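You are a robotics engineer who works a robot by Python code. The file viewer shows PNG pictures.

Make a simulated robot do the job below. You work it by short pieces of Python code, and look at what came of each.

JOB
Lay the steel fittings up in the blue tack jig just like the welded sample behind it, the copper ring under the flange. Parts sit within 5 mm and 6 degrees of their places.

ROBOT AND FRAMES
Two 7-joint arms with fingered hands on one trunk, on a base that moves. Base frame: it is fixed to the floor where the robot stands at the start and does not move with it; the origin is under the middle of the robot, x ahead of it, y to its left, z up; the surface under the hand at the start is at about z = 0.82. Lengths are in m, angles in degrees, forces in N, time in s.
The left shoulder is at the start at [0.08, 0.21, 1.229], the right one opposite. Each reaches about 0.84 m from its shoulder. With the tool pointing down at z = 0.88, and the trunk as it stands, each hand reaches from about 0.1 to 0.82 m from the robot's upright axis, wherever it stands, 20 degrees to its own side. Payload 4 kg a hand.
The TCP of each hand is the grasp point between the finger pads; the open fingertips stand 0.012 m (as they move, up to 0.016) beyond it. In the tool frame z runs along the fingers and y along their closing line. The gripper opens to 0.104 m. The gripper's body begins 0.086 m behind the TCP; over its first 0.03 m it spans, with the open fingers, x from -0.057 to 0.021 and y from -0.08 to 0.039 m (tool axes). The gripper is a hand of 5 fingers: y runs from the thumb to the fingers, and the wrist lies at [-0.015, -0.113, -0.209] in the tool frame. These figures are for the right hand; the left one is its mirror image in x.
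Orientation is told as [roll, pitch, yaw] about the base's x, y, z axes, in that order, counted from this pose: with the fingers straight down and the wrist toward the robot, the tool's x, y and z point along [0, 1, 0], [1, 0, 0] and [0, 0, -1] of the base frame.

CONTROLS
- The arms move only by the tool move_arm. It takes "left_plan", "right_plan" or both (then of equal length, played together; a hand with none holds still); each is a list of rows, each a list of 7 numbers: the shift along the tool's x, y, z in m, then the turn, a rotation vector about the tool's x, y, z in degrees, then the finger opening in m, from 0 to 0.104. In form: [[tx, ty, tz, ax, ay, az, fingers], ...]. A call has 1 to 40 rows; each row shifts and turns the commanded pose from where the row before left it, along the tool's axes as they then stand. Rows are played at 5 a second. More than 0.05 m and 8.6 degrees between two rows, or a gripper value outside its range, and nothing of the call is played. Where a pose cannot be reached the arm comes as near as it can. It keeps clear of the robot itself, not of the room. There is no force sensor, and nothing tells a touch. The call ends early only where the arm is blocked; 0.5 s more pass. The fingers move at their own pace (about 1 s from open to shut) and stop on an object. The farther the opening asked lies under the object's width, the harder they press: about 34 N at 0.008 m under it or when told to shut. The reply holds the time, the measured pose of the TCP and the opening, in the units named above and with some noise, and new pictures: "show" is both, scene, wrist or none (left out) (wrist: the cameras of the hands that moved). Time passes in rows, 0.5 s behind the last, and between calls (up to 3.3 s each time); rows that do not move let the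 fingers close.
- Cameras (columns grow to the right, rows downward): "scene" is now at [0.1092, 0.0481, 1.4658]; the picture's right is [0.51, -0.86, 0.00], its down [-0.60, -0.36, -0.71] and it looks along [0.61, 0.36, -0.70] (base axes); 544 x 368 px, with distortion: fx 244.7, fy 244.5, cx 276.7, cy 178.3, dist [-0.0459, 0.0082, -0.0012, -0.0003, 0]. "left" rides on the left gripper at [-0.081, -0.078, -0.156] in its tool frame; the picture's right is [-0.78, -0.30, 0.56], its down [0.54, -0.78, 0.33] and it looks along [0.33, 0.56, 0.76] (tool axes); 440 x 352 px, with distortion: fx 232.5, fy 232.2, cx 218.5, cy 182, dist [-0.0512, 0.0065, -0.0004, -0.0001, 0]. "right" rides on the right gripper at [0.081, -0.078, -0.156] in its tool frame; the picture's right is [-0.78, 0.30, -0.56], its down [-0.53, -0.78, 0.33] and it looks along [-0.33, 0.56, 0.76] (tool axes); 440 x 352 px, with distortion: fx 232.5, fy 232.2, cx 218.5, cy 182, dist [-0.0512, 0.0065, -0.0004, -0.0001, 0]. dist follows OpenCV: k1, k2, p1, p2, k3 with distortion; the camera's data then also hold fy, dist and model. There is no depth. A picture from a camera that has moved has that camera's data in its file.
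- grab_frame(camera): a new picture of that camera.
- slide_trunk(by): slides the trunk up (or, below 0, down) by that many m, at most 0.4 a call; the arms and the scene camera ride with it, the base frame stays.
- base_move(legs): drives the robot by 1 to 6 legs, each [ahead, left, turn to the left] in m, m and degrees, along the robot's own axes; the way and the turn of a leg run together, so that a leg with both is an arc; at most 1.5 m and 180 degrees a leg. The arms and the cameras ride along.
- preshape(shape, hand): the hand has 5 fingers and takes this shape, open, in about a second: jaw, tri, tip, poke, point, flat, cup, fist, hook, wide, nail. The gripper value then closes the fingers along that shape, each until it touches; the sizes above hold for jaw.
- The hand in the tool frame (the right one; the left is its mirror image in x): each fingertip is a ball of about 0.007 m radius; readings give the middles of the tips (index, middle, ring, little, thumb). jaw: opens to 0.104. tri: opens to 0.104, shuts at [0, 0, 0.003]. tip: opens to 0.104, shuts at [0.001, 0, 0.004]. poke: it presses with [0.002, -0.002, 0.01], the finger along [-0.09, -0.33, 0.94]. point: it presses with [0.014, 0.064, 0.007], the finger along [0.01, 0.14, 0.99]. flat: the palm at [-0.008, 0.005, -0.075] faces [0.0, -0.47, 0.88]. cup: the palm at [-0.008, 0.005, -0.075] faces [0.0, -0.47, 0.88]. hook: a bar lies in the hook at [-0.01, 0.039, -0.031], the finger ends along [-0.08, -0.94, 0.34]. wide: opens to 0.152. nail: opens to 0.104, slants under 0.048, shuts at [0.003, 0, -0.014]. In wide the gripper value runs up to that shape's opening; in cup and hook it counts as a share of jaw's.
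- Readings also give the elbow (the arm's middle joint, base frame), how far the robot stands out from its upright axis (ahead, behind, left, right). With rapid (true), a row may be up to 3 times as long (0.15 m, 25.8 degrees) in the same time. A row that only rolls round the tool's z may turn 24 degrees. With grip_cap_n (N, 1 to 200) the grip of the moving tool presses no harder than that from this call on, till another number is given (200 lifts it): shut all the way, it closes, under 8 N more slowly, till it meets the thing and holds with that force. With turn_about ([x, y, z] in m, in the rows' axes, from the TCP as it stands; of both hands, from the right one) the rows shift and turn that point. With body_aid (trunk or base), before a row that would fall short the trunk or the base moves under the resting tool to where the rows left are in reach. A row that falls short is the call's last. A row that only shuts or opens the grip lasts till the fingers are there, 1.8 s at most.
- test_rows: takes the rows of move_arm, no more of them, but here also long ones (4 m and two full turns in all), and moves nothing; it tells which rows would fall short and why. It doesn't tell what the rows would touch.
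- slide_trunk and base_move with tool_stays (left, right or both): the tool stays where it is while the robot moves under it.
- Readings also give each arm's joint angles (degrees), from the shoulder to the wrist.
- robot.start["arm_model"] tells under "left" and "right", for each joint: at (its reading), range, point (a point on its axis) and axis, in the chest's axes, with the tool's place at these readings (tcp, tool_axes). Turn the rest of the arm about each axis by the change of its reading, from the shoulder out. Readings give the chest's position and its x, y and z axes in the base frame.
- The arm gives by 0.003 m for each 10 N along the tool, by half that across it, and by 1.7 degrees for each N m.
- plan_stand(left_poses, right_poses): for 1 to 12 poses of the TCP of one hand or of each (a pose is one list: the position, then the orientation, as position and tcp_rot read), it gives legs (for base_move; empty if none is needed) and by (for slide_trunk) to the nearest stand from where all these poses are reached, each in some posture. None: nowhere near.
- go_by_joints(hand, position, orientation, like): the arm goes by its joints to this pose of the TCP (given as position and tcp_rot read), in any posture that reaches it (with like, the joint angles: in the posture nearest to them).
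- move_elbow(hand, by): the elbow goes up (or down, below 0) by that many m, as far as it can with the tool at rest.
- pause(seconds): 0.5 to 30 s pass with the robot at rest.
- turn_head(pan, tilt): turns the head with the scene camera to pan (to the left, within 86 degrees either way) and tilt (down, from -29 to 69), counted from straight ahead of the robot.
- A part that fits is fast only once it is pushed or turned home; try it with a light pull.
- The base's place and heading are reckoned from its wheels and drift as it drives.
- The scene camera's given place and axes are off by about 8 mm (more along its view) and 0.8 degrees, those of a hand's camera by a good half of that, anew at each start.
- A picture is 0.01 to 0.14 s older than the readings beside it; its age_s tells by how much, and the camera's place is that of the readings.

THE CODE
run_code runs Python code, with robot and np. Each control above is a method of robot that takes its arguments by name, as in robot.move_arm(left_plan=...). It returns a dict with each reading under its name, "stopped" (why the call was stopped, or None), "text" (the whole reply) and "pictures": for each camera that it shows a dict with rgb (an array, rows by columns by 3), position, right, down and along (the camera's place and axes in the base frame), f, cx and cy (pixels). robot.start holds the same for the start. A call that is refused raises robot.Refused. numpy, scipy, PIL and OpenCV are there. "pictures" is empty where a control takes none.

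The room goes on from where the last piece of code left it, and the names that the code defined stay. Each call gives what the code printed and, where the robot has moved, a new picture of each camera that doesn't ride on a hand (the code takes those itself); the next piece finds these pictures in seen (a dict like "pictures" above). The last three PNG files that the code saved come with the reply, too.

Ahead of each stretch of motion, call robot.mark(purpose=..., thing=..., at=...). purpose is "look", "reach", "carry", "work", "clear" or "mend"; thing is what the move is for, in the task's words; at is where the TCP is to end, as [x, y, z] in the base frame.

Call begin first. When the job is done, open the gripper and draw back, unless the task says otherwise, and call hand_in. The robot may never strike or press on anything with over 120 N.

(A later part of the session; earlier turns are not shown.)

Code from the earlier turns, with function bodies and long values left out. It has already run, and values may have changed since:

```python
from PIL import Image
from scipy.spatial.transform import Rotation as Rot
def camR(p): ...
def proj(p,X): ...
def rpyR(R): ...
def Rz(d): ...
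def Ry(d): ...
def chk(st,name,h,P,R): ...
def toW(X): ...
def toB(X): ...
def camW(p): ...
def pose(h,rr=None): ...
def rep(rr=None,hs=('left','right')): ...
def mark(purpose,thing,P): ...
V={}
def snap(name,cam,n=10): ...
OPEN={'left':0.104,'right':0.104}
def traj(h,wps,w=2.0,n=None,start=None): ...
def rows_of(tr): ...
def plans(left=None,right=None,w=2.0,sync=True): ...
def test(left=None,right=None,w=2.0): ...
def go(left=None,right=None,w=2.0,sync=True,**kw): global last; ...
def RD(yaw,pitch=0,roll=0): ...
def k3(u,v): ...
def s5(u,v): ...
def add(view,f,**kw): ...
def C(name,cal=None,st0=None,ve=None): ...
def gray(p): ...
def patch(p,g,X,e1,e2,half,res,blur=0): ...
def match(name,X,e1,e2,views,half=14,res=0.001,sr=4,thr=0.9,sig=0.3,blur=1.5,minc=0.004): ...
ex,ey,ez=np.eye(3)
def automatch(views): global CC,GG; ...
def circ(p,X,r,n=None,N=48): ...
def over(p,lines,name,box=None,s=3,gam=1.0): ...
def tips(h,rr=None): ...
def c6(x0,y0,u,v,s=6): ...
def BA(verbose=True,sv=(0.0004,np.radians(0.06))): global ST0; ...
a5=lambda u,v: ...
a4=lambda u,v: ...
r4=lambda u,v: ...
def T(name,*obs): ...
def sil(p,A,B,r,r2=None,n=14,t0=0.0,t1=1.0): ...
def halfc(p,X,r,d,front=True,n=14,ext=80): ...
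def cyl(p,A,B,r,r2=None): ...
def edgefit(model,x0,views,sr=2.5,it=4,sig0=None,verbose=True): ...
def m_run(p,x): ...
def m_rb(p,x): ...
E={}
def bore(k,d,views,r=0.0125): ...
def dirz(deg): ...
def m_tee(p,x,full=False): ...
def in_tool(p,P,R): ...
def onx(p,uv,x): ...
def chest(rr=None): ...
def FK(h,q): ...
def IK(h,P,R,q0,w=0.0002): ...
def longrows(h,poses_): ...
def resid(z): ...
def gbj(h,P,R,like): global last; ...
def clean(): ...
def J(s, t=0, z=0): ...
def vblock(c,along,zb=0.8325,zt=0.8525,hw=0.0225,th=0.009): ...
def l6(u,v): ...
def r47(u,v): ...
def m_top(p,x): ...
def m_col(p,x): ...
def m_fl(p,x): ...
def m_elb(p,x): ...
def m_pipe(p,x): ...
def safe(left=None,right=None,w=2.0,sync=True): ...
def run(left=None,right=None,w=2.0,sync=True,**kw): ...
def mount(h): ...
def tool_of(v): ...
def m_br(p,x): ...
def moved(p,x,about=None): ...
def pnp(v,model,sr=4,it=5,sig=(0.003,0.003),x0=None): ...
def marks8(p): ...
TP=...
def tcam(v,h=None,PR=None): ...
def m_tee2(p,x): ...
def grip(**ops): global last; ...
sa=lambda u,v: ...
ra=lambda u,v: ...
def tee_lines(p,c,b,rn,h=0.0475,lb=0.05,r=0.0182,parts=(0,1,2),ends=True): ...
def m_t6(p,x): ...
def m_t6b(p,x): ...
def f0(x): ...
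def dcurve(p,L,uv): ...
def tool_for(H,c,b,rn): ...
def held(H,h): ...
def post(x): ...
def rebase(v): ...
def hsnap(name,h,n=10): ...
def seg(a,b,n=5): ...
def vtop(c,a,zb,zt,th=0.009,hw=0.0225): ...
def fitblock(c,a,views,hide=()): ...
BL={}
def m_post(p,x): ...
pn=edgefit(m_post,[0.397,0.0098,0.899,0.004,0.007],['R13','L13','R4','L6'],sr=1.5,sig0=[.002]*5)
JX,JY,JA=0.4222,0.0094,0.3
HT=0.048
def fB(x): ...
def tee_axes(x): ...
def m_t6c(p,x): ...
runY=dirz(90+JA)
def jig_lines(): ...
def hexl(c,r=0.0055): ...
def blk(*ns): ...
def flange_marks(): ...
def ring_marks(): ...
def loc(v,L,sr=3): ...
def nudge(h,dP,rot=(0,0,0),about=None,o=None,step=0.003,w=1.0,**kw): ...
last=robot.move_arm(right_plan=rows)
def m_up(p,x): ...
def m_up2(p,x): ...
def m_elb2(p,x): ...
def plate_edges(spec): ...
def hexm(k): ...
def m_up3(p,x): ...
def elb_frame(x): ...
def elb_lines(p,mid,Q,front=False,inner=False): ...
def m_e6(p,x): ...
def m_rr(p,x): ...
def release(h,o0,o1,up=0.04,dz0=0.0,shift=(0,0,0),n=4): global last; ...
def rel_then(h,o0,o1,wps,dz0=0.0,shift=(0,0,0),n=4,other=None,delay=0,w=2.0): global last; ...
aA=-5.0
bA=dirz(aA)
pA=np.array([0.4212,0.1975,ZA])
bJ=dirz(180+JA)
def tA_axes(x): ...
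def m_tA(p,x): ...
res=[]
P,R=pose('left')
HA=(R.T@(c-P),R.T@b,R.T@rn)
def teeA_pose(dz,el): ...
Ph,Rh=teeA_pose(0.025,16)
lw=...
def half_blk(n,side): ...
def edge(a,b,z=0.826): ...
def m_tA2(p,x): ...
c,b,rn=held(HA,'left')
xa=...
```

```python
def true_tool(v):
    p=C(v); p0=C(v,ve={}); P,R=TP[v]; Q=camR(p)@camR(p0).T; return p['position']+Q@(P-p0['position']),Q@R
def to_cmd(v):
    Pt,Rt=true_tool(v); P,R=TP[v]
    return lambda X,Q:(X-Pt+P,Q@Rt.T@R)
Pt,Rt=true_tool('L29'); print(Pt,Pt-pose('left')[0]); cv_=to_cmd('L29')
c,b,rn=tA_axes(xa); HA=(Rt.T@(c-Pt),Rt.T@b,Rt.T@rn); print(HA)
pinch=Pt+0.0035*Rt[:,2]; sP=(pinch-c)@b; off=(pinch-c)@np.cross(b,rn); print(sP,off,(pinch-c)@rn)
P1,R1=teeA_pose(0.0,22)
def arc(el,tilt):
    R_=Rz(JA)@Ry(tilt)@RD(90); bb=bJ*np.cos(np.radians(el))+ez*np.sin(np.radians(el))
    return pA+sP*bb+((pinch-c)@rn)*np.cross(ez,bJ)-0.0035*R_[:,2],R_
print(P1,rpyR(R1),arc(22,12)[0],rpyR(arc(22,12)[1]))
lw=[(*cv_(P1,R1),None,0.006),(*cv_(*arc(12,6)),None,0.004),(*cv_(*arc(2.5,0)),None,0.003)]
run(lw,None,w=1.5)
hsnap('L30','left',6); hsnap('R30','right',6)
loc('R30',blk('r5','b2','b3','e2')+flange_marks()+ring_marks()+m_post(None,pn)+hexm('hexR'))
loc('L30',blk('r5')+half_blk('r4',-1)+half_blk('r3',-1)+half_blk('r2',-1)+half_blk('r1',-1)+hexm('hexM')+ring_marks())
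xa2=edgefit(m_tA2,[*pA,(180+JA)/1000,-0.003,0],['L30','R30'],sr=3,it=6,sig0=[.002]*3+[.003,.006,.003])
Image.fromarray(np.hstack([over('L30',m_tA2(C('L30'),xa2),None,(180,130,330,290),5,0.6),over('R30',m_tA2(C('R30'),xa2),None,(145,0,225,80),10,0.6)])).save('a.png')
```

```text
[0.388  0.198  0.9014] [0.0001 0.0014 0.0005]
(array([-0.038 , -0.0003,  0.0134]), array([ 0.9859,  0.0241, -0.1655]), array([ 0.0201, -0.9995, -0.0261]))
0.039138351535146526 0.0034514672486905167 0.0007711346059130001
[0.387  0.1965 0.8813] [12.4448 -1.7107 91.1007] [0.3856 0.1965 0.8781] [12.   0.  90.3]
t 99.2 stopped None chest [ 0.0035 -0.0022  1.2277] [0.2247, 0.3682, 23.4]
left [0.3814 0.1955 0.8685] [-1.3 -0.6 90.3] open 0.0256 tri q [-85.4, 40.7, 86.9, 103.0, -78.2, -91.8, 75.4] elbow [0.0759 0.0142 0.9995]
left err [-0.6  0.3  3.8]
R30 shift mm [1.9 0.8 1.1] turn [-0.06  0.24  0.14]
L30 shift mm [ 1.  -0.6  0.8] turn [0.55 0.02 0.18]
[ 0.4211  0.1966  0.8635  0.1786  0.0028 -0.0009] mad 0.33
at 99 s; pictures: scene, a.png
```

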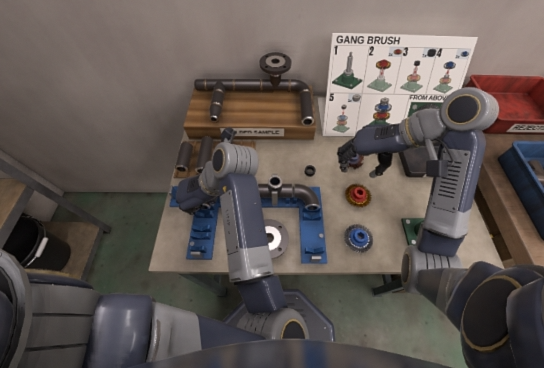

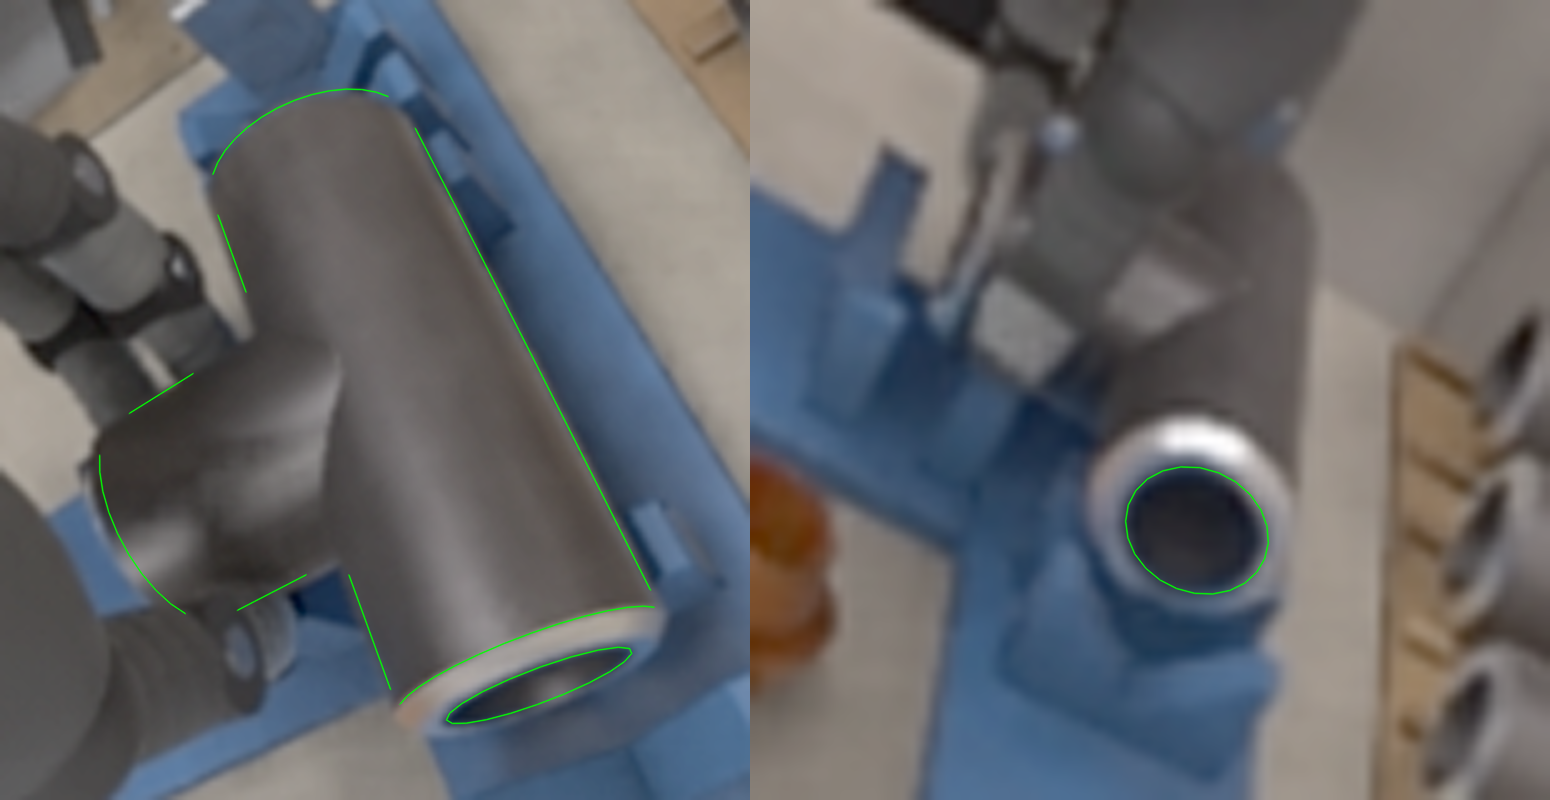

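```python
P,R=pose('left'); ZR=0.8438
cC=np.array([0.619,0.1628,ZR]); gC=cC+[-0.0175,0,0.0045]; RC=RD(90.3)
mark('clear','steel fitting: tee for the side branch',P+[0,0,0.06])
rel_then('left',0.02,0.052,[(P+[0.002,0,0.065],RD(90.3),None,0.018),((0.47,0.18,0.945),RD(90.3),0.05,0.03)],dz0=0.004)
hsnap('L31','left',8); hsnap('R31','right',8); snap('S31','scene')
over('L31',[],'a.png',s=3,gam=0.7); over('R31',[],'b.png',(100,0,280,200),5,0.7)
```

```text
t 102.3 stopped None chest [ 0.0036 -0.0027  1.2301] [0.2247, 0.3682, 23.4]
left [0.4708 0.1815 0.94  ] [ 0.4  0.9 90.4] open 0.0504 tri q [-61.4, 57.2, 69.6, 87.4, -89.9, -94.4, 69.0] elbow [ 0.1859 -0.0182  1.0592]
at 102 s; pictures: scene, a.png, b.png
```

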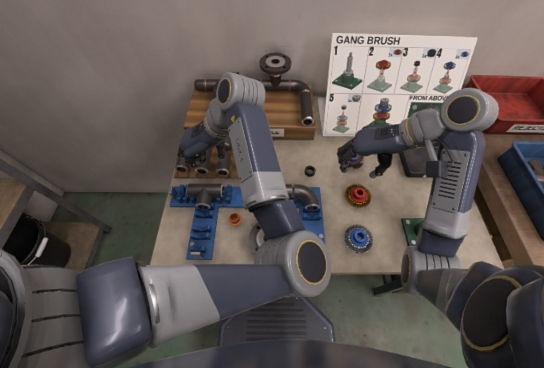

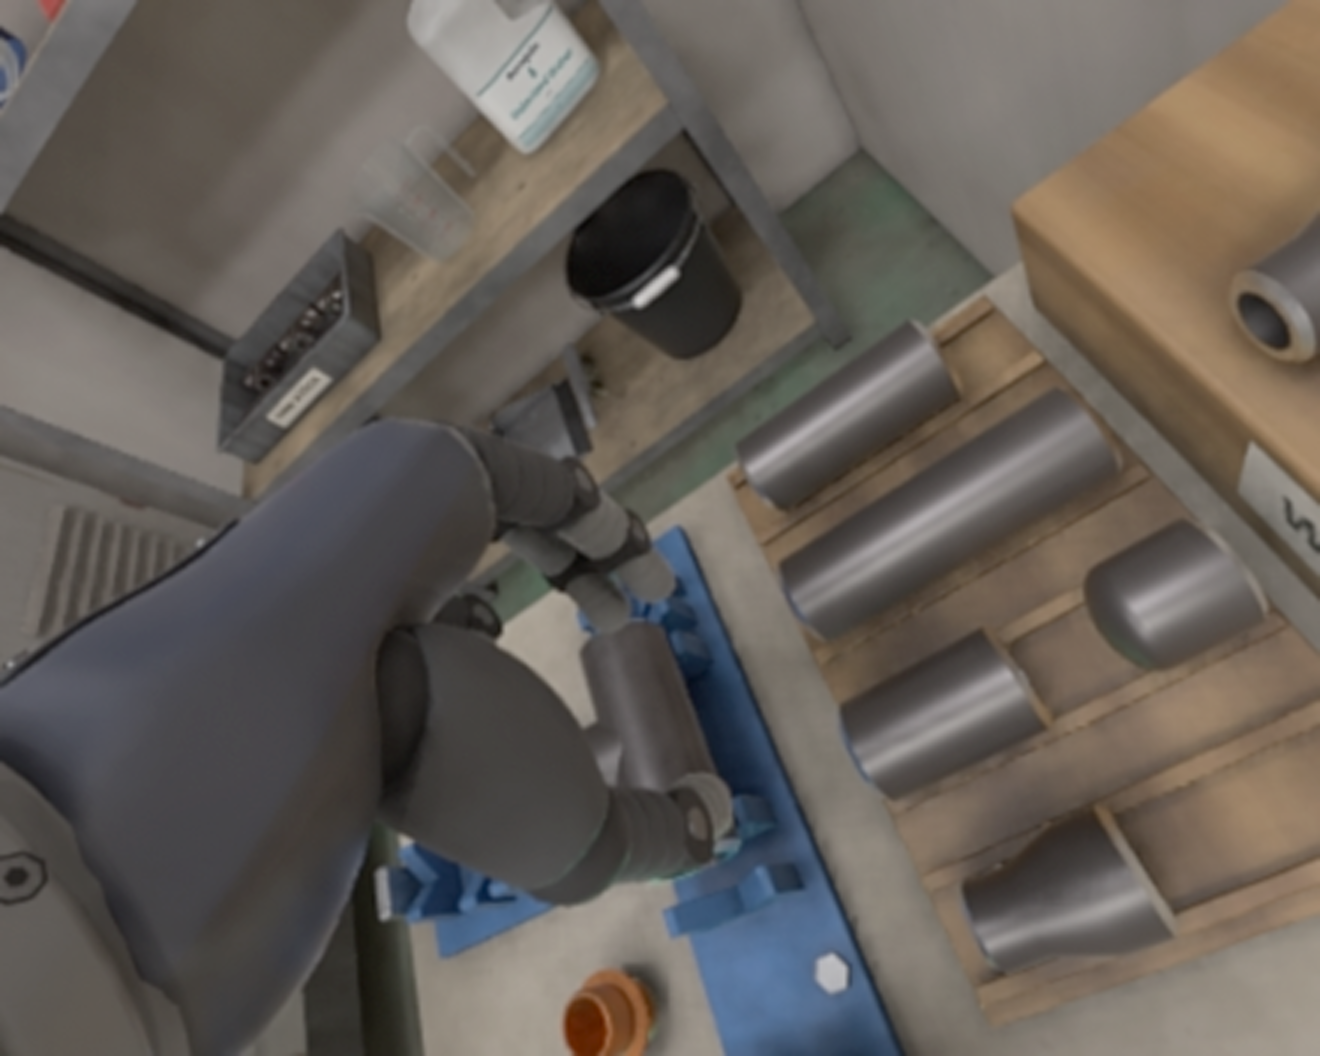

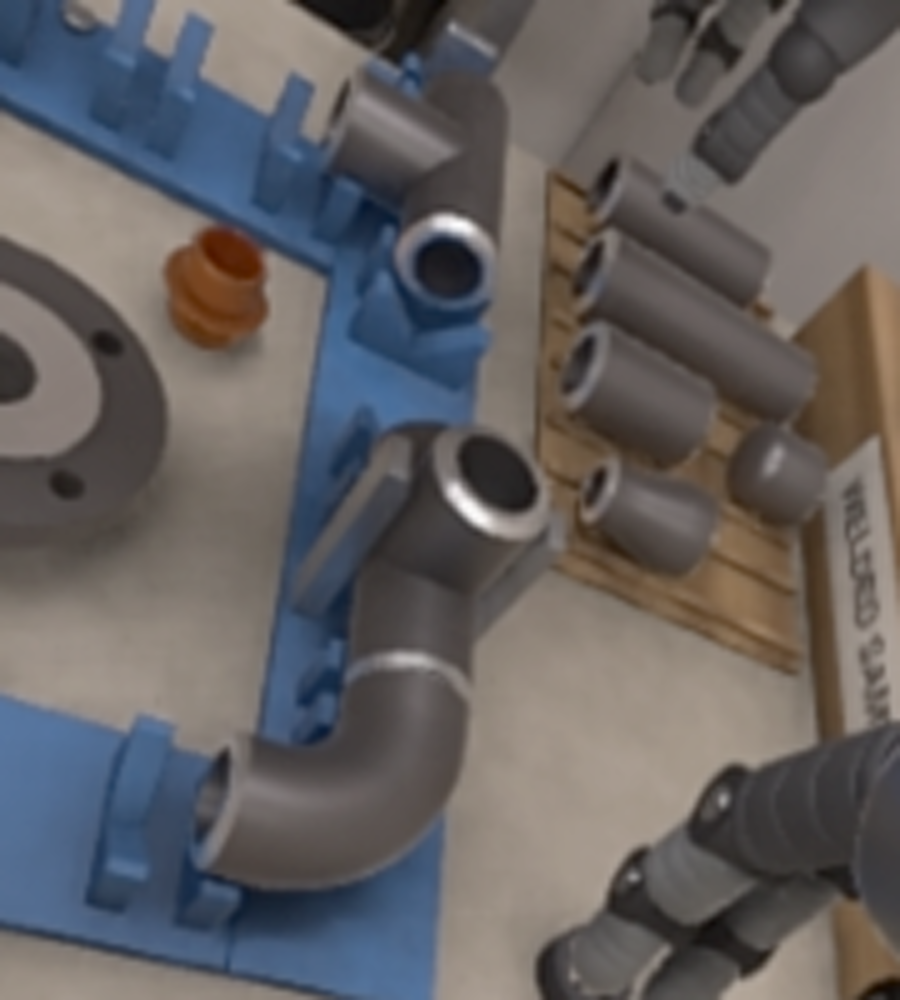

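```python
hsnap('L31','left',8); hsnap('R31','right',8)
loc('R31',blk('r5','b2','b3','e2')+flange_marks()+ring_marks()+m_post(None,pn)+hexm('hexR'))
loc('L31',blk('r5')+half_blk('r4',-1)+half_blk('r3',-1)+hexm('hexM')+ring_marks()+[circ(None,E['sred'],0.008,ex,N=20)])
RO=0.0186
def pipe_lines(p,A,B,r=RO,rb=0.013,t=(0.12,0.88),ends=(0,1),sides=(0,1)):
    A=np.array(A,float);B=np.array(B,float); d=(B-A)/np.linalg.norm(B-A); s=sil(p,A,B,r,n=10,t0=t[0],t1=t[1]); L=[s[i] for i in sides]
    for i,(X,s_) in enumerate(((A,-d),(B,d))):
        if i not in ends: continue
        cs=s_@(p['position']-X)/np.linalg.norm(p['position']-X)
        L.append(circ(p,X,rb,s_,N=15) if cs>0.25 else halfc(p,X-0.003*s_,r,s_,ext=55,n=16))
    return L
def m_pipe(p,x): return pipe_lines(p,[x[0],x[1],x[4]],[x[2],x[3],x[4]])
xs=edgefit(m_pipe,[0.4903,0.1628,0.551,0.163,ZR],['L31','R3','R4','L6','L12'],sr=1.8,sig0=[.002]*5)
xlong=edgefit(m_pipe,[0.4939,0.2248,0.615,0.225,ZR],['L31','R3','R4','R31'],sr=1.8,sig0=[.002]*5)
xm=edgefit(m_pipe,[0.5003,0.2868,0.590,0.2873,ZR],['L31','L5','R4','R31'],sr=1.8,sig0=[.002]*5)
print(xs[2]-xs[0],xlong[2]-xlong[0],xm[2]-xm[0])
def dome(p,c,d,r,a,n=16):
    # outline of a half spheroid (radius r, height a along d) as seen from the camera
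    d=np.array(d,float); S=np.eye(3)/r+np.outer(d,d)*(1/a-1/r); v=S@(p['position']-c); D=np.linalg.norm(v); v/=D
    e1=d-v*(d@v); e1/=np.linalg.norm(e1); e2=np.cross(v,e1); t=np.radians(np.linspace(-75,75,n))[:,None]
    return c+(v/D+np.sqrt(1-1/D**2)*(np.cos(t)*e1+np.sin(t)*e2))@np.linalg.inv(S)
def cap_lines(p,e,d,l=0.031,a=0.010):
    e=np.array(e,float); return pipe_lines(p,e,e+l*d,ends=(0,),t=(0.2,0.9))+[dome(p,e+l*d,d,RO,a)]
xc=edgefit(lambda p,x:cap_lines(p,x[:3],dirz(180+x[3]*1000),x[4],x[5]),[0.619,0.1628,ZR,0.0003,0.031,0.010],['L31','R3','R4','R31'],sr=2,it=5,sig0=[.002]*6)
def red_lines(p,e,d,Lr=0.051,r2=0.0135,s1=0.012,s2=0.039):
    e=np.array(e,float); L=pipe_lines(p,e,e+s1*d,ends=(0,),t=(0.35,1))+sil(p,e+s1*d,e+s2*d,RO,r2,n=8,t0=0.2,t1=0.8)
    return L+pipe_lines(p,e+s2*d,e+Lr*d,r=r2,rb=0.008,ends=(1,),t=(0,0.65))
xr_=edgefit(lambda p,x:red_lines(p,x[:3],dirz(180+x[3]*1000),x[4],x[5],x[6],x[7]),[0.551,0.1012,ZR,0.0003,0.051,0.0135,0.012,0.039],['L31','R3','R4','L24','L12'],sr=2,it=5,sig0=[.002]*8)
p=C('L31'); L=m_pipe(p,xs)+m_pipe(p,xlong)+m_pipe(p,xm)+cap_lines(p,xc[:3],dirz(180+xc[3]*1000),*xc[4:])+red_lines(p,xr_[:3],dirz(180+xr_[3]*1000),*xr_[4:])
def m_tJ(p,x):
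    c=np.array(x[:3]); b=dirz(180+JA); d=-runY
    if p['cam']=='left': return sil(p,c-0.04*d,c+0.0*d,RO,n=8)+[halfc(p,c-0.045*d,RO,d,ext=40)]
    return [circ(p,c+HT*d,0.013,d,N=24),halfc(p,c+0.047*b,RO,b,ext=60)]+sil(p,c+0.025*b,c+0.044*b,RO,n=6)
xaJ=edgefit(m_tJ,[0.4212,0.1975,0.861],['L31','R31'],sr=2,sig0=[.002]*3)
over('L31',L+m_tJ(p,xaJ),'a.png',(180,90,440,340),5,0.7)
```

```text
R31 shift mm [ 1.9 -0.1  0.6] turn [-0.14  0.4   0.14]
L31 shift mm [0.8 0.8 0.7] turn [-0.05 -0.04  0.11]
[0.4897 0.1624 0.5508 0.1628 0.8438] mad 0.25
[0.4937 0.2246 0.6148 0.2249 0.8431] mad 0.23
[0.5005 0.2869 0.591  0.2875 0.8428] mad 0.21
0.06115792384409069 0.12109598577084901 0.09049837036262764
[0.6189 0.1637 0.8425 0.0007 0.0316 0.0104] mad 0.27
[0.5501 0.101  0.8431 0.0007 0.0513 0.0132 0.0147 0.0359] mad 0.29
[0.4211 0.1992 0.8597] mad 0.32
at 102 s; pictures: a.png
```

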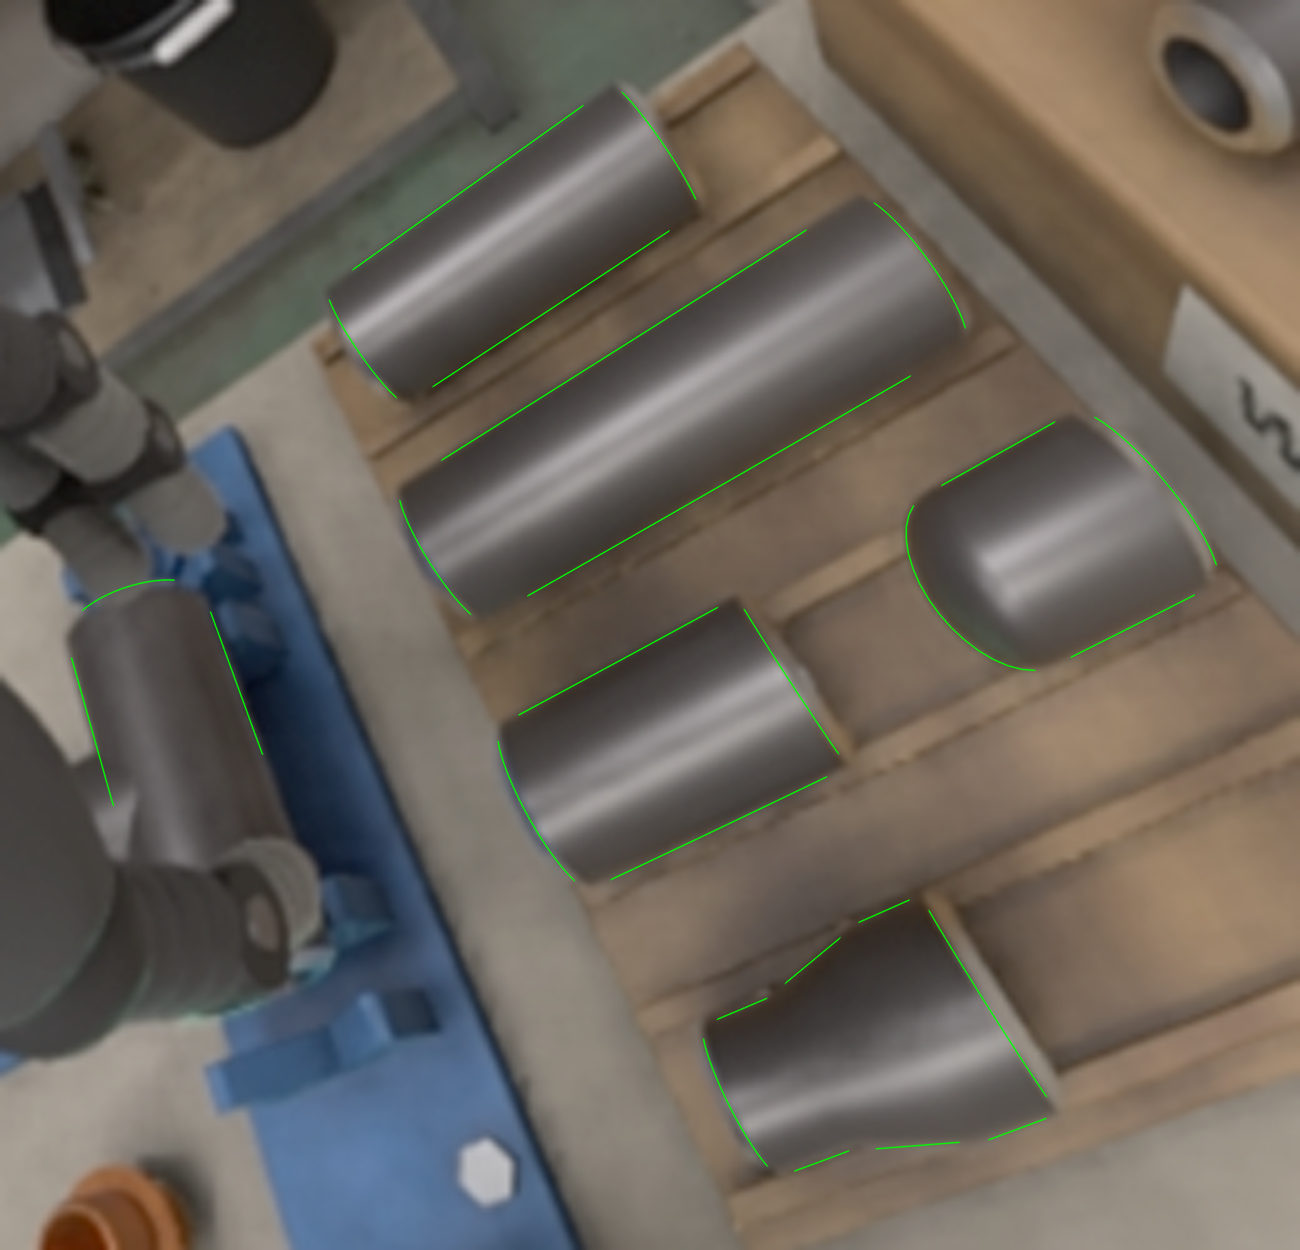

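```python
ZA=0.8605
cC=np.array([0.6175,0.163,0.8432]); gC=cC+[-0.017,0,0.0045]; RC=RD(90.3)
pC=np.array([0.4208,0.2468+0.017,ZA+0.0045]); RCp=RD(JA)
gM=np.array([0.5457,0.2872,0.8432+0.0035]); RM_=RD(-89.7); pM=J(0.1033-JY,0,ZA+0.0035)
gL=np.array([0.5542,0.2248,0.8432+0.0035]); pL=np.array([0.3112,-0.0898,ZA+0.0035])
up=lambda z:np.array([0,0,z])
seq=[(gC+up(.05),RC),(gC,RC),(gC+up(.06),RC),(pC+up(.05),RCp),(pC,RCp),(pC+up(.06),RCp),(gM+up(.06),RM_),(gM,RM_),(gM+up(.06),RM_),(pM+up(.06),RCp),(pM,RCp),(pM+up(.06),RCp),(gL+up(.06),RM_),(gL,RM_),(gL+up(.12),RM_),(pL+up(.11),RM_),(pL,RM_)]
print(robot.test_rows(left_plan=longrows('left',seq[:11]))['text'])
print(robot.test_rows(left_plan=longrows('left',seq))['text'])
```

```text
every row is in reach
left fingertips at the last pose, as now bent (base frame): [[0.603, 0.636, 0.86], [0.596, 0.651, 0.86], [0.554, 0.65, 0.92], [0.549, 0.66, 0.926], [0.54, 0.617, 0.861]]
every row is in reach
left fingertips at the last pose, as now bent (base frame): [[0.551, 0.377, 0.859], [0.567, 0.384, 0.859], [0.566, 0.425, 0.919], [0.576, 0.431, 0.925], [0.533, 0.439, 0.861]]
at 102 s; pictures: scene
```

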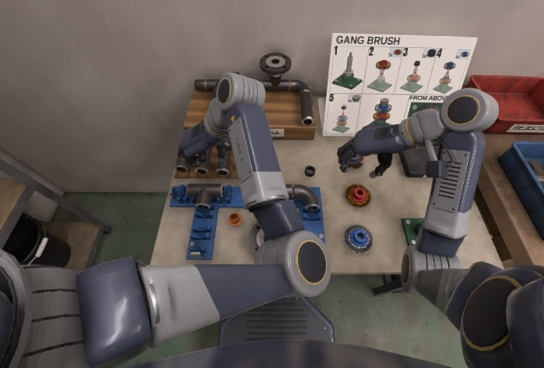

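```python
CMD={'left':true_tool('L31'),'right':true_tool('R31')}
def apply_rows(h,rows):
    P,R=CMD[h]
    for r in rows: P=P+R@np.array(r[:3]); R=R@Rot.from_rotvec(r[3:6],degrees=True).as_matrix()
    CMD[h]=(P,R); OPEN[h]=rows[-1][6]
def build(h,wps,pre=(),w=2.0,delay=0):
    """pre: opening values played on the spot first"""
    P,R=CMD[h]; rows=[[0,0,0,0,0,0,OPEN[h]]]*delay+[[0,0,0,0,0,0,float(o)] for o in pre]; o=OPEN[h]
    if len(pre): OPEN[h]=pre[-1]
    if wps: rows+=rows_of(traj(h,wps,w,start=(P,R)))
    OPEN[h]=o; return rows
def play(left=None,right=None,**kw):
    global last
    pl={h+'_plan':list(r) for h,r in(('left',left),('right',right)) if r}; N=max(map(len,pl.values()))
    for k in pl: pl[k]+=[[0,0,0,0,0,0,pl[k][-1][6]]]*(N-len(pl[k]))
    for i in range(0,N,40):
        part={k:v[i:i+40] for k,v in pl.items()}
        if any(np.abs(np.array(v)[:,:6]).max()>0 for v in part.values()):
            t=robot.test_rows(**part)['text']
            if 'every row is in reach' not in t: raise RuntimeError(t)
        last=robot.move_arm(**part,**kw)
        for k,v in part.items(): apply_rows(k[:-5],v)
        if last['stopped']: rep(); raise RuntimeError(last['stopped'])
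    for k in pl:
        h=k[:-5]; P,R=pose(h); print(h,'t',last['t'],'at',P,np.round(rpyR(R),1),'err',np.round((P-CMD[h][0])*1e3,1),np.round(Rot.from_matrix(R@CMD[h][1].T).as_rotvec(degrees=True),1),'open',last[h+'_opening'],'q',np.round(last[h+'_joint angles']))
def mv(h,wps,pre=(),w=2.0,**kw): play(**{h:build(h,wps,pre,w)},**kw)
mark('reach','steel fitting: cap',gC)
mv('left',[(gC+[-0.01,0,0.06],RC,0.047,0.035),(gC+up(0.025),RC,0.047,0.016),(gC,RC,0.047,0.011)],w=1.5)
hsnap('L32','left',6)
x=edgefit(lambda p,x:cap_lines(p,[x[0],x[1],0.8432],dirz(180+x[2]*1000),0.0305,0.0102),[0.6175,0.163,0.0005],['L32'],sr=2.5,it=5,sig0=[.002]*3)
print(tips('left')[[0,1,4]]-[x[0],x[1],0.8432])
over('L32',cap_lines(C('L32'),[x[0],x[1],0.8432],dirz(180+x[2]*1000),0.0305,0.0102),'a.png',(140,120,340,320),5,0.7)
```

```text
left t 104.7 at [0.5991 0.1613 0.8481] [ 0.2 -0.3 90.3] err [-1.4 -1.7  0.4] [0.3 0.2 0. ] open 0.046 q [-36.  63.  65.  38. -92. -85.  96.]
[0.6162 0.1628 0.0003] mad 0.43
[[-0.009   0.0299  0.0017]
 [-0.0261  0.0259  0.0014]
 [-0.0163 -0.032   0.0021]]
at 105 s; pictures: scene, a.png
```

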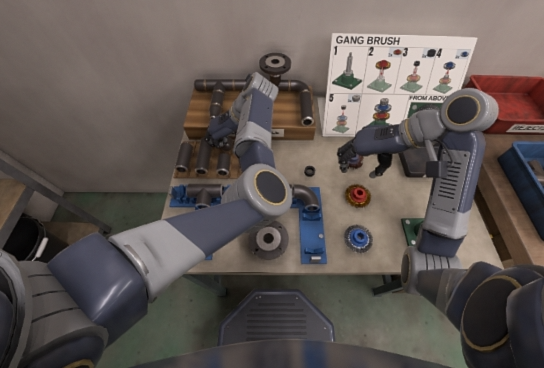

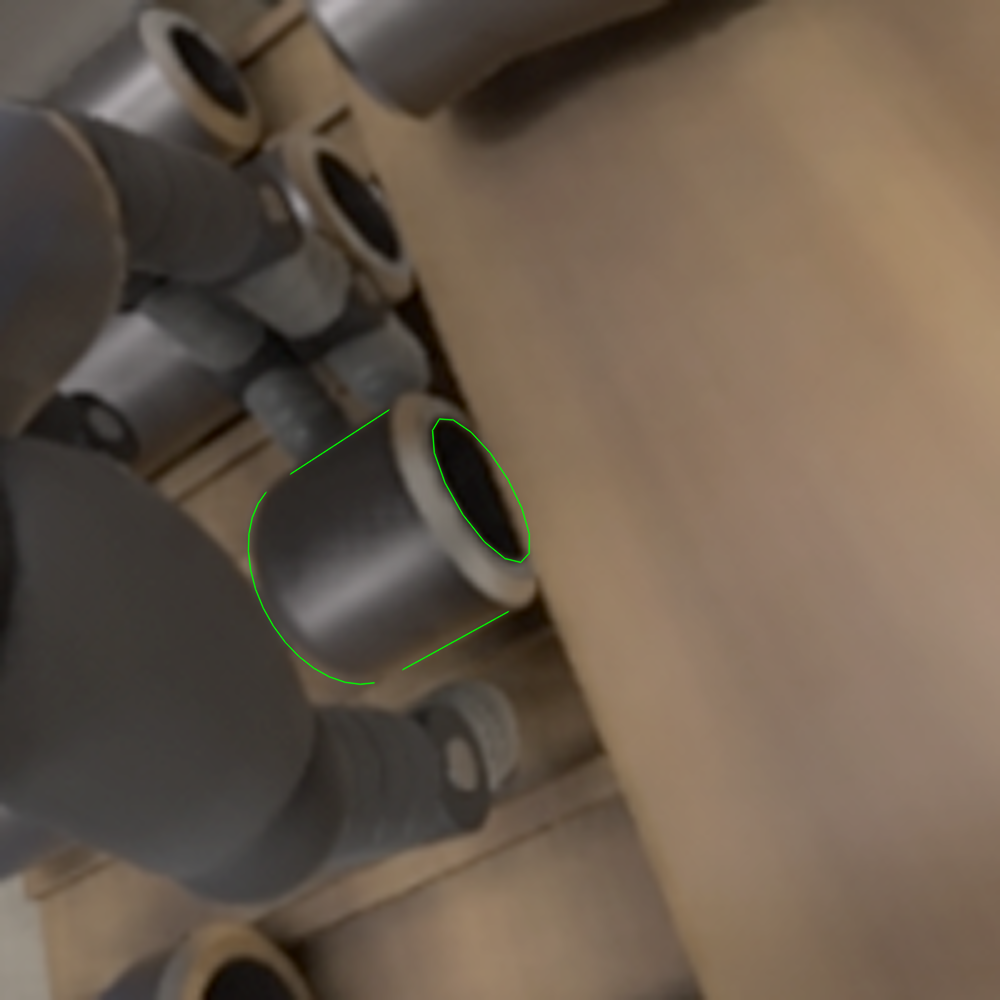

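```python
play(left=[[0,0,0,0,0,0,0.019]]); print(last['left_fingertips'])
mark('carry','steel fitting: cap',pC)
mv('left',[(gC+[-0.005,0,0.06],RC,None,0.02),(pC+[0.02,-0.005,0.06],RD(10),None,0.04),(pC+[0,0,0.045],RCp,None,0.02),(pC+[0,0.001,0.022],RCp,None,0.012)])
print(last['left_fingertips'])
hsnap('L33','left',8); hsnap('R33','right',8)
over('L33',jig_lines(),'a.png',s=3,gam=0.7); over('R33',[],'b.png',(140,0,260,100),8,0.7)
```

```text
left t 106.0 at [0.5994 0.1629 0.8486] [ 0.2 -0.5 90.4] err [-1.1 -0.1  0.9] [0.5 0.2 0.1] open 0.0253 q [-36.  63.  65.  38. -92. -85.  96.]
[[-0.0081, 0.0232, 0.0039], [0.0093, 0.0235, 0.0041], [0.0252, -0.0076, -0.0615], [0.0361, -0.0073, -0.0675], [-0.0002, -0.024, 0.0032]]
left t 109.9 at [0.4194 0.2645 0.8875] [0.2 0.3 0.2] err [-1.4 -0.3  0.5] [ 0.2  0.3 -0.1] open 0.0254 q [-62.  27.  95. 119.  -4. -86. -42.]
[[-0.0092, 0.0222, 0.0039], [0.0095, 0.0219, 0.0041], [0.0252, -0.0055, -0.0658], [0.0366, -0.0052, -0.0712], [-0.0002, -0.024, 0.0032]]
at 110 s; pictures: scene, a.png, b.png
```

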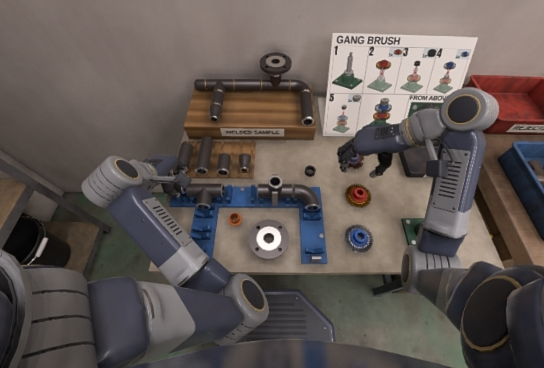

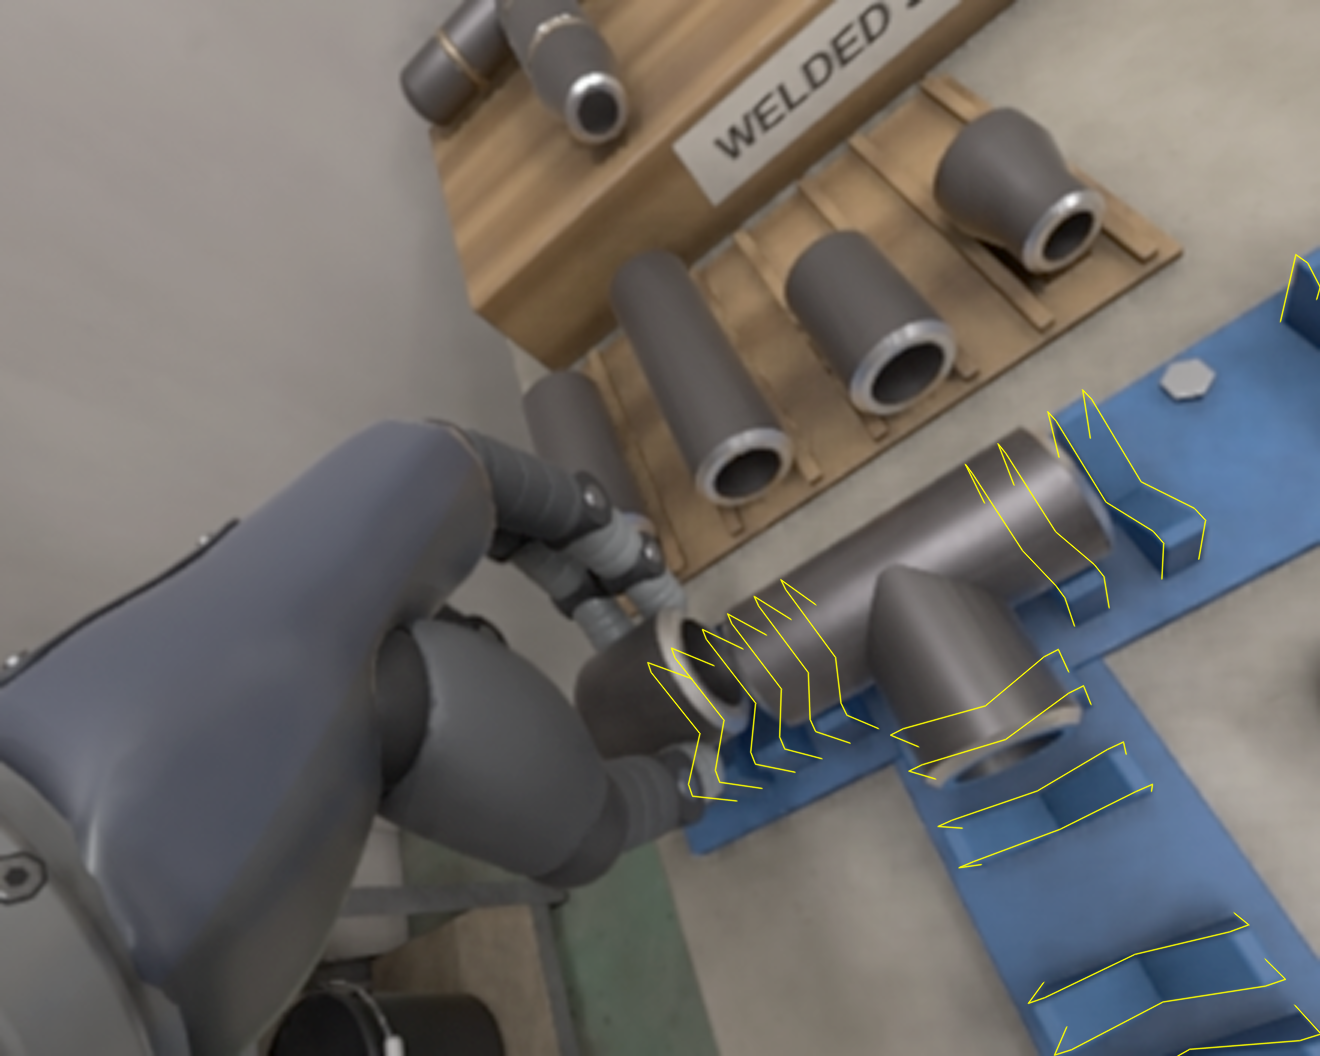

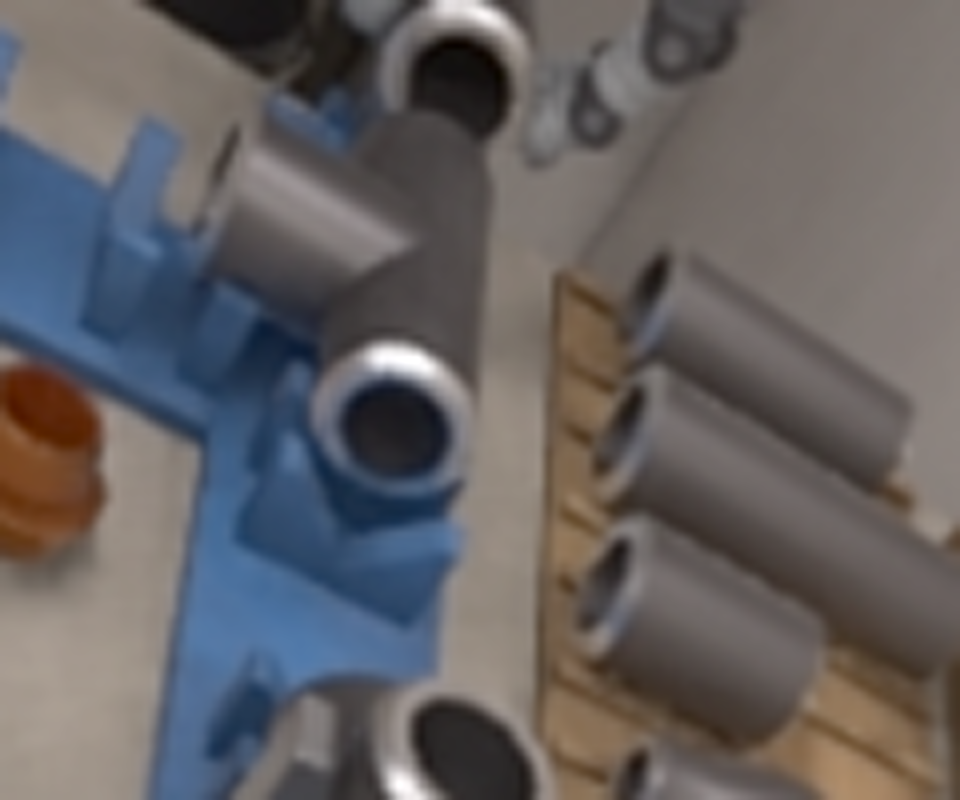

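```python
hsnap('L33','left',8); hsnap('R33','right',8)
rackm=[circ(None,np.array([x[0],x[1],x[4]]),0.0128,ex,N=20) for x in(xs,xlong)]
loc('L33',blk('r5','b2','b3')+hexm('hexM')+rackm)
loc('R33',blk('r5','b2','b3','e2')+flange_marks()+ring_marks()+m_post(None,pn)+hexm('hexR'))
def m_tJ2(p,x):
    c=np.array(x[:3]); b=dirz(180+JA); d=-runY; h=x[3]
    if p['cam']=='left':
        a=sil(p,c-0.03*d,c+0.042*d,RO,n=20); a.sort(key=lambda l:np.mean((l-c)@b))
        return [a[0],a[1][-4:],halfc(p,c+(h-0.003)*d,RO,d,ext=60),halfc(p,c+0.047*b,RO,b,ext=60),halfc(p,c-(h-0.003)*d,RO,d,ext=50)]+sil(p,c+0.025*b,c+0.044*b,RO,n=6)
    return [circ(p,c+h*d,0.013,d,N=24)]
xaJ=edgefit(m_tJ2,[0.4212,0.1975,0.8605,0.048],['L33','R33'],sr=2.5,it=5,sig0=[.002]*4)
def m_cap(p,x):
    d=Rot.from_rotvec(np.radians([x[3]*1000,0,x[4]*1000])).as_matrix()@ey; e=np.array(x[:3])
    if p['cam']=='right': return [circ(p,e,0.013,d,N=24)]
    L=cap_lines(p,e,d,0.0305,0.0102); L[-1]=L[-1][np.argsort(proj(p,L[-1])[:,1])[:9]]; return L+[halfc(p,e+0.003*d,RO,d,ext=60)]
xcp=edgefit(m_cap,[0.42,0.2478,0.882,0,0.0003],['L33','R33'],sr=2.5,it=5,sig0=[.002]*5)
over('L33',m_tJ2(C('L33'),xaJ)+m_cap(C('L33'),xcp),'a.png',(180,125,400,290),6,0.7)
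stop=edgefit(m_post,[0.4209,0.2924,0.863,0.011,0.003],['L13','L5','L4'],sr=1.5,sig0=[.002]*5)
```

```text
L33 shift mm [ 1.2 -0.   2. ] turn [-0.04  0.15 -0.16]
R33 shift mm [ 2.1 -0.2  0.7] turn [-0.11  0.44  0.11]
[0.4209 0.1977 0.8614 0.0488] mad 0.17
[ 0.4196  0.2475  0.8838 -0.0026  0.0004] mad 0.29
[0.4203 0.2922 0.8641 0.011  0.0031] mad 0.19
at 110 s; pictures: a.png
```

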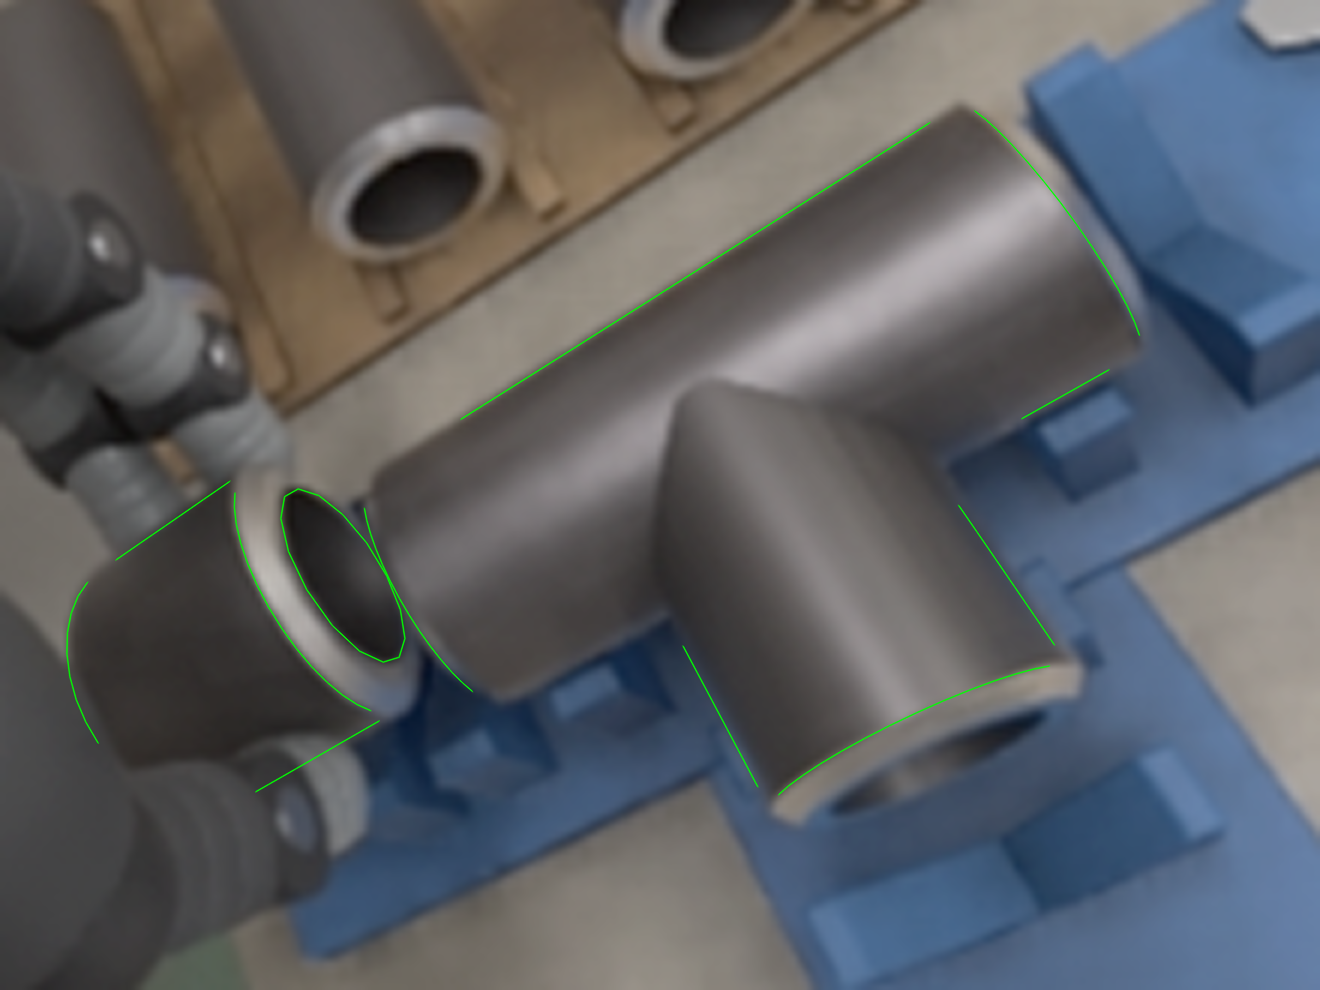

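```python
ZA=0.861
def shift(h,d,rot=(0,0,0),about=None,step=0.008,slow=0.004,last_mm=0.006):
    P,R=CMD[h]; Q=Rot.from_rotvec(np.radians(rot)).as_matrix(); c=P if about is None else np.array(about); Pn=c+Q@(P-c)+d; Rn=Q@R
    dz=P[2]-Pn[2]; wps=[]
    if dz>0.012: wps+=[(Pn+up(dz*0.75),Rn,None,step),(Pn+up(last_mm),Rn,None,step)]
    mv(h,wps+[(Pn,Rn,None,slow)],w=1.2)
shift('left',np.array([0.0012,-0.0003,ZA-xcp[2]]),rot=(1.0,0,0))
hsnap('L34','left',6); loc('L34',blk('r5','b2','b3')+hexm('hexM')+rackm)
xcp2=edgefit(lambda p,x:[m_cap(p,x)[i] for i in(0,1,3,4)],[0.4208,0.2472,ZA,0,0.0003],['L34'],sr=2.5,it=5,sig0=[.002]*5)
over('L34',m_tJ2(C('L34'),xaJ)+m_cap(C('L34'),xcp2),'a.png',(180,125,400,290),5,0.7)
```

```text
left t 111.2 at [0.4202 0.2647 0.8675] [1.4 0.1 0.2] err [-1.8  0.2  3.3] [ 0.4  0.1 -0.1] open 0.0254 q [-69.  26. 102. 117.  -3. -81. -42.]
L34 shift mm [ 1.3 -0.6 -1.3] turn [-0.01 -0.09 -0.04]
[ 0.4197  0.2453  0.8633 -0.0033 -0.0006] mad 0.21
at 111 s; pictures: scene, a.png
```

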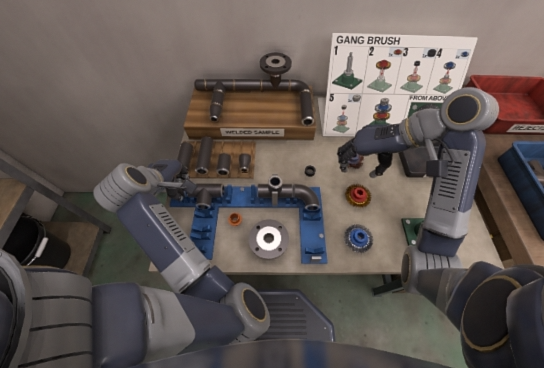

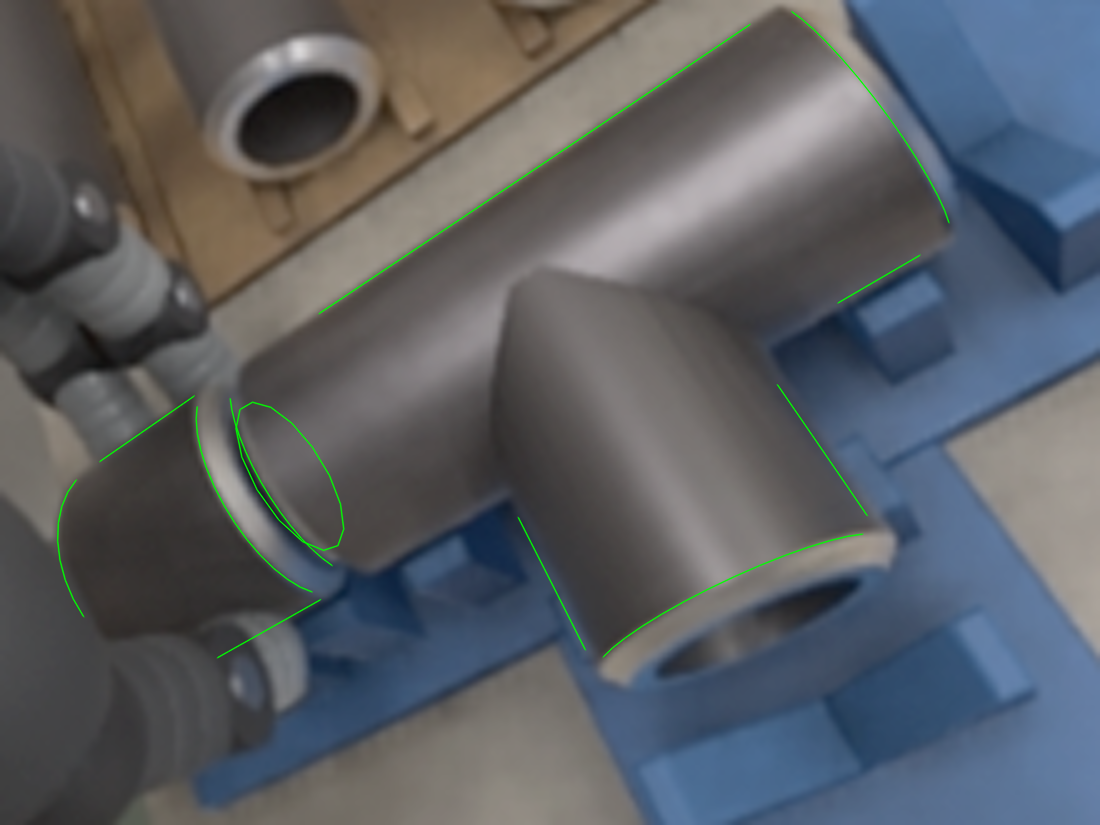

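```python
P,R=CMD['left']
mark('clear','steel fitting: cap',P+up(0.05))
mv('left',[(P+up(0.05),R,None,0.018),(P+[0.03,0.005,0.06],RD(-12),None,0.03)],pre=(0.027,0.034,0.041,0.047),w=1.5)
hsnap('L35','left',6); loc('L35',blk('r5','r6','b2','b3')+hexm('hexM')+rackm)
def m_cap1(p,x):
    e=np.array(x[:3]); d=runY; a=sil(p,e+0.004*d,e+0.03*d,RO,n=8); return a+[halfc(p,e+0.003*d,RO,d,ext=50),dome(p,e+0.0305*d,d,RO,0.0102)]
mark('reach','steel fitting: middle pipe',gM)
mv('left',[(gM+up(0.055),RM_,0.047,0.035),(gM+up(0.025),RM_,0.047,0.016),(gM,RM_,0.047,0.011)],w=1.5)
hsnap('L36','left',6)
x=edgefit(lambda p,x:pipe_lines(p,[x[0]-0.045,x[1],0.8432],[x[0]+0.045,x[1]+0.0005,0.8432],ends=(0,),t=(0.06,0.35)),[0.5457,0.2872],['L36'],sr=2.5,it=5,sig0=[.002]*2)
print(tips('left')[[0,1,4]]-[x[0],x[1],0.8432])
over('L36',pipe_lines(C('L36'),[x[0]-0.045,x[1],0.8432],[x[0]+0.045,x[1]+0.0005,0.8432]),'a.png',(140,120,340,320),4,0.7)
over('L35',[],'b.png',s=2.5,gam=0.7)
```

```text
left t 114.3 at [0.4495 0.2683 0.9251] [  0.1   0.4 -12.3] err [-2.5 -1.2  0.9] [ 0.2  0.4 -0.3] open 0.0449 q [ -37.   34.   73.  114.   -4. -100.  -54.]
L35 shift mm [2.9 0.8 0.1] turn [-0.03  0.31 -0.08]
left t 118.1 at [0.545  0.2884 0.848 ] [  0.    0.3 -89.5] err [-0.7  1.2  1.3] [0.3 0.  0.2] open 0.0462 q [  17.   50.   13.   45.   25. -108. -109.]
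[0.5458 0.2877] mad 0.16
[[-0.0081 -0.031   0.0004]
 [ 0.0087 -0.0275  0.0021]
 [-0.0009  0.033   0.0021]]
at 118 s; pictures: scene, a.png, b.png
```

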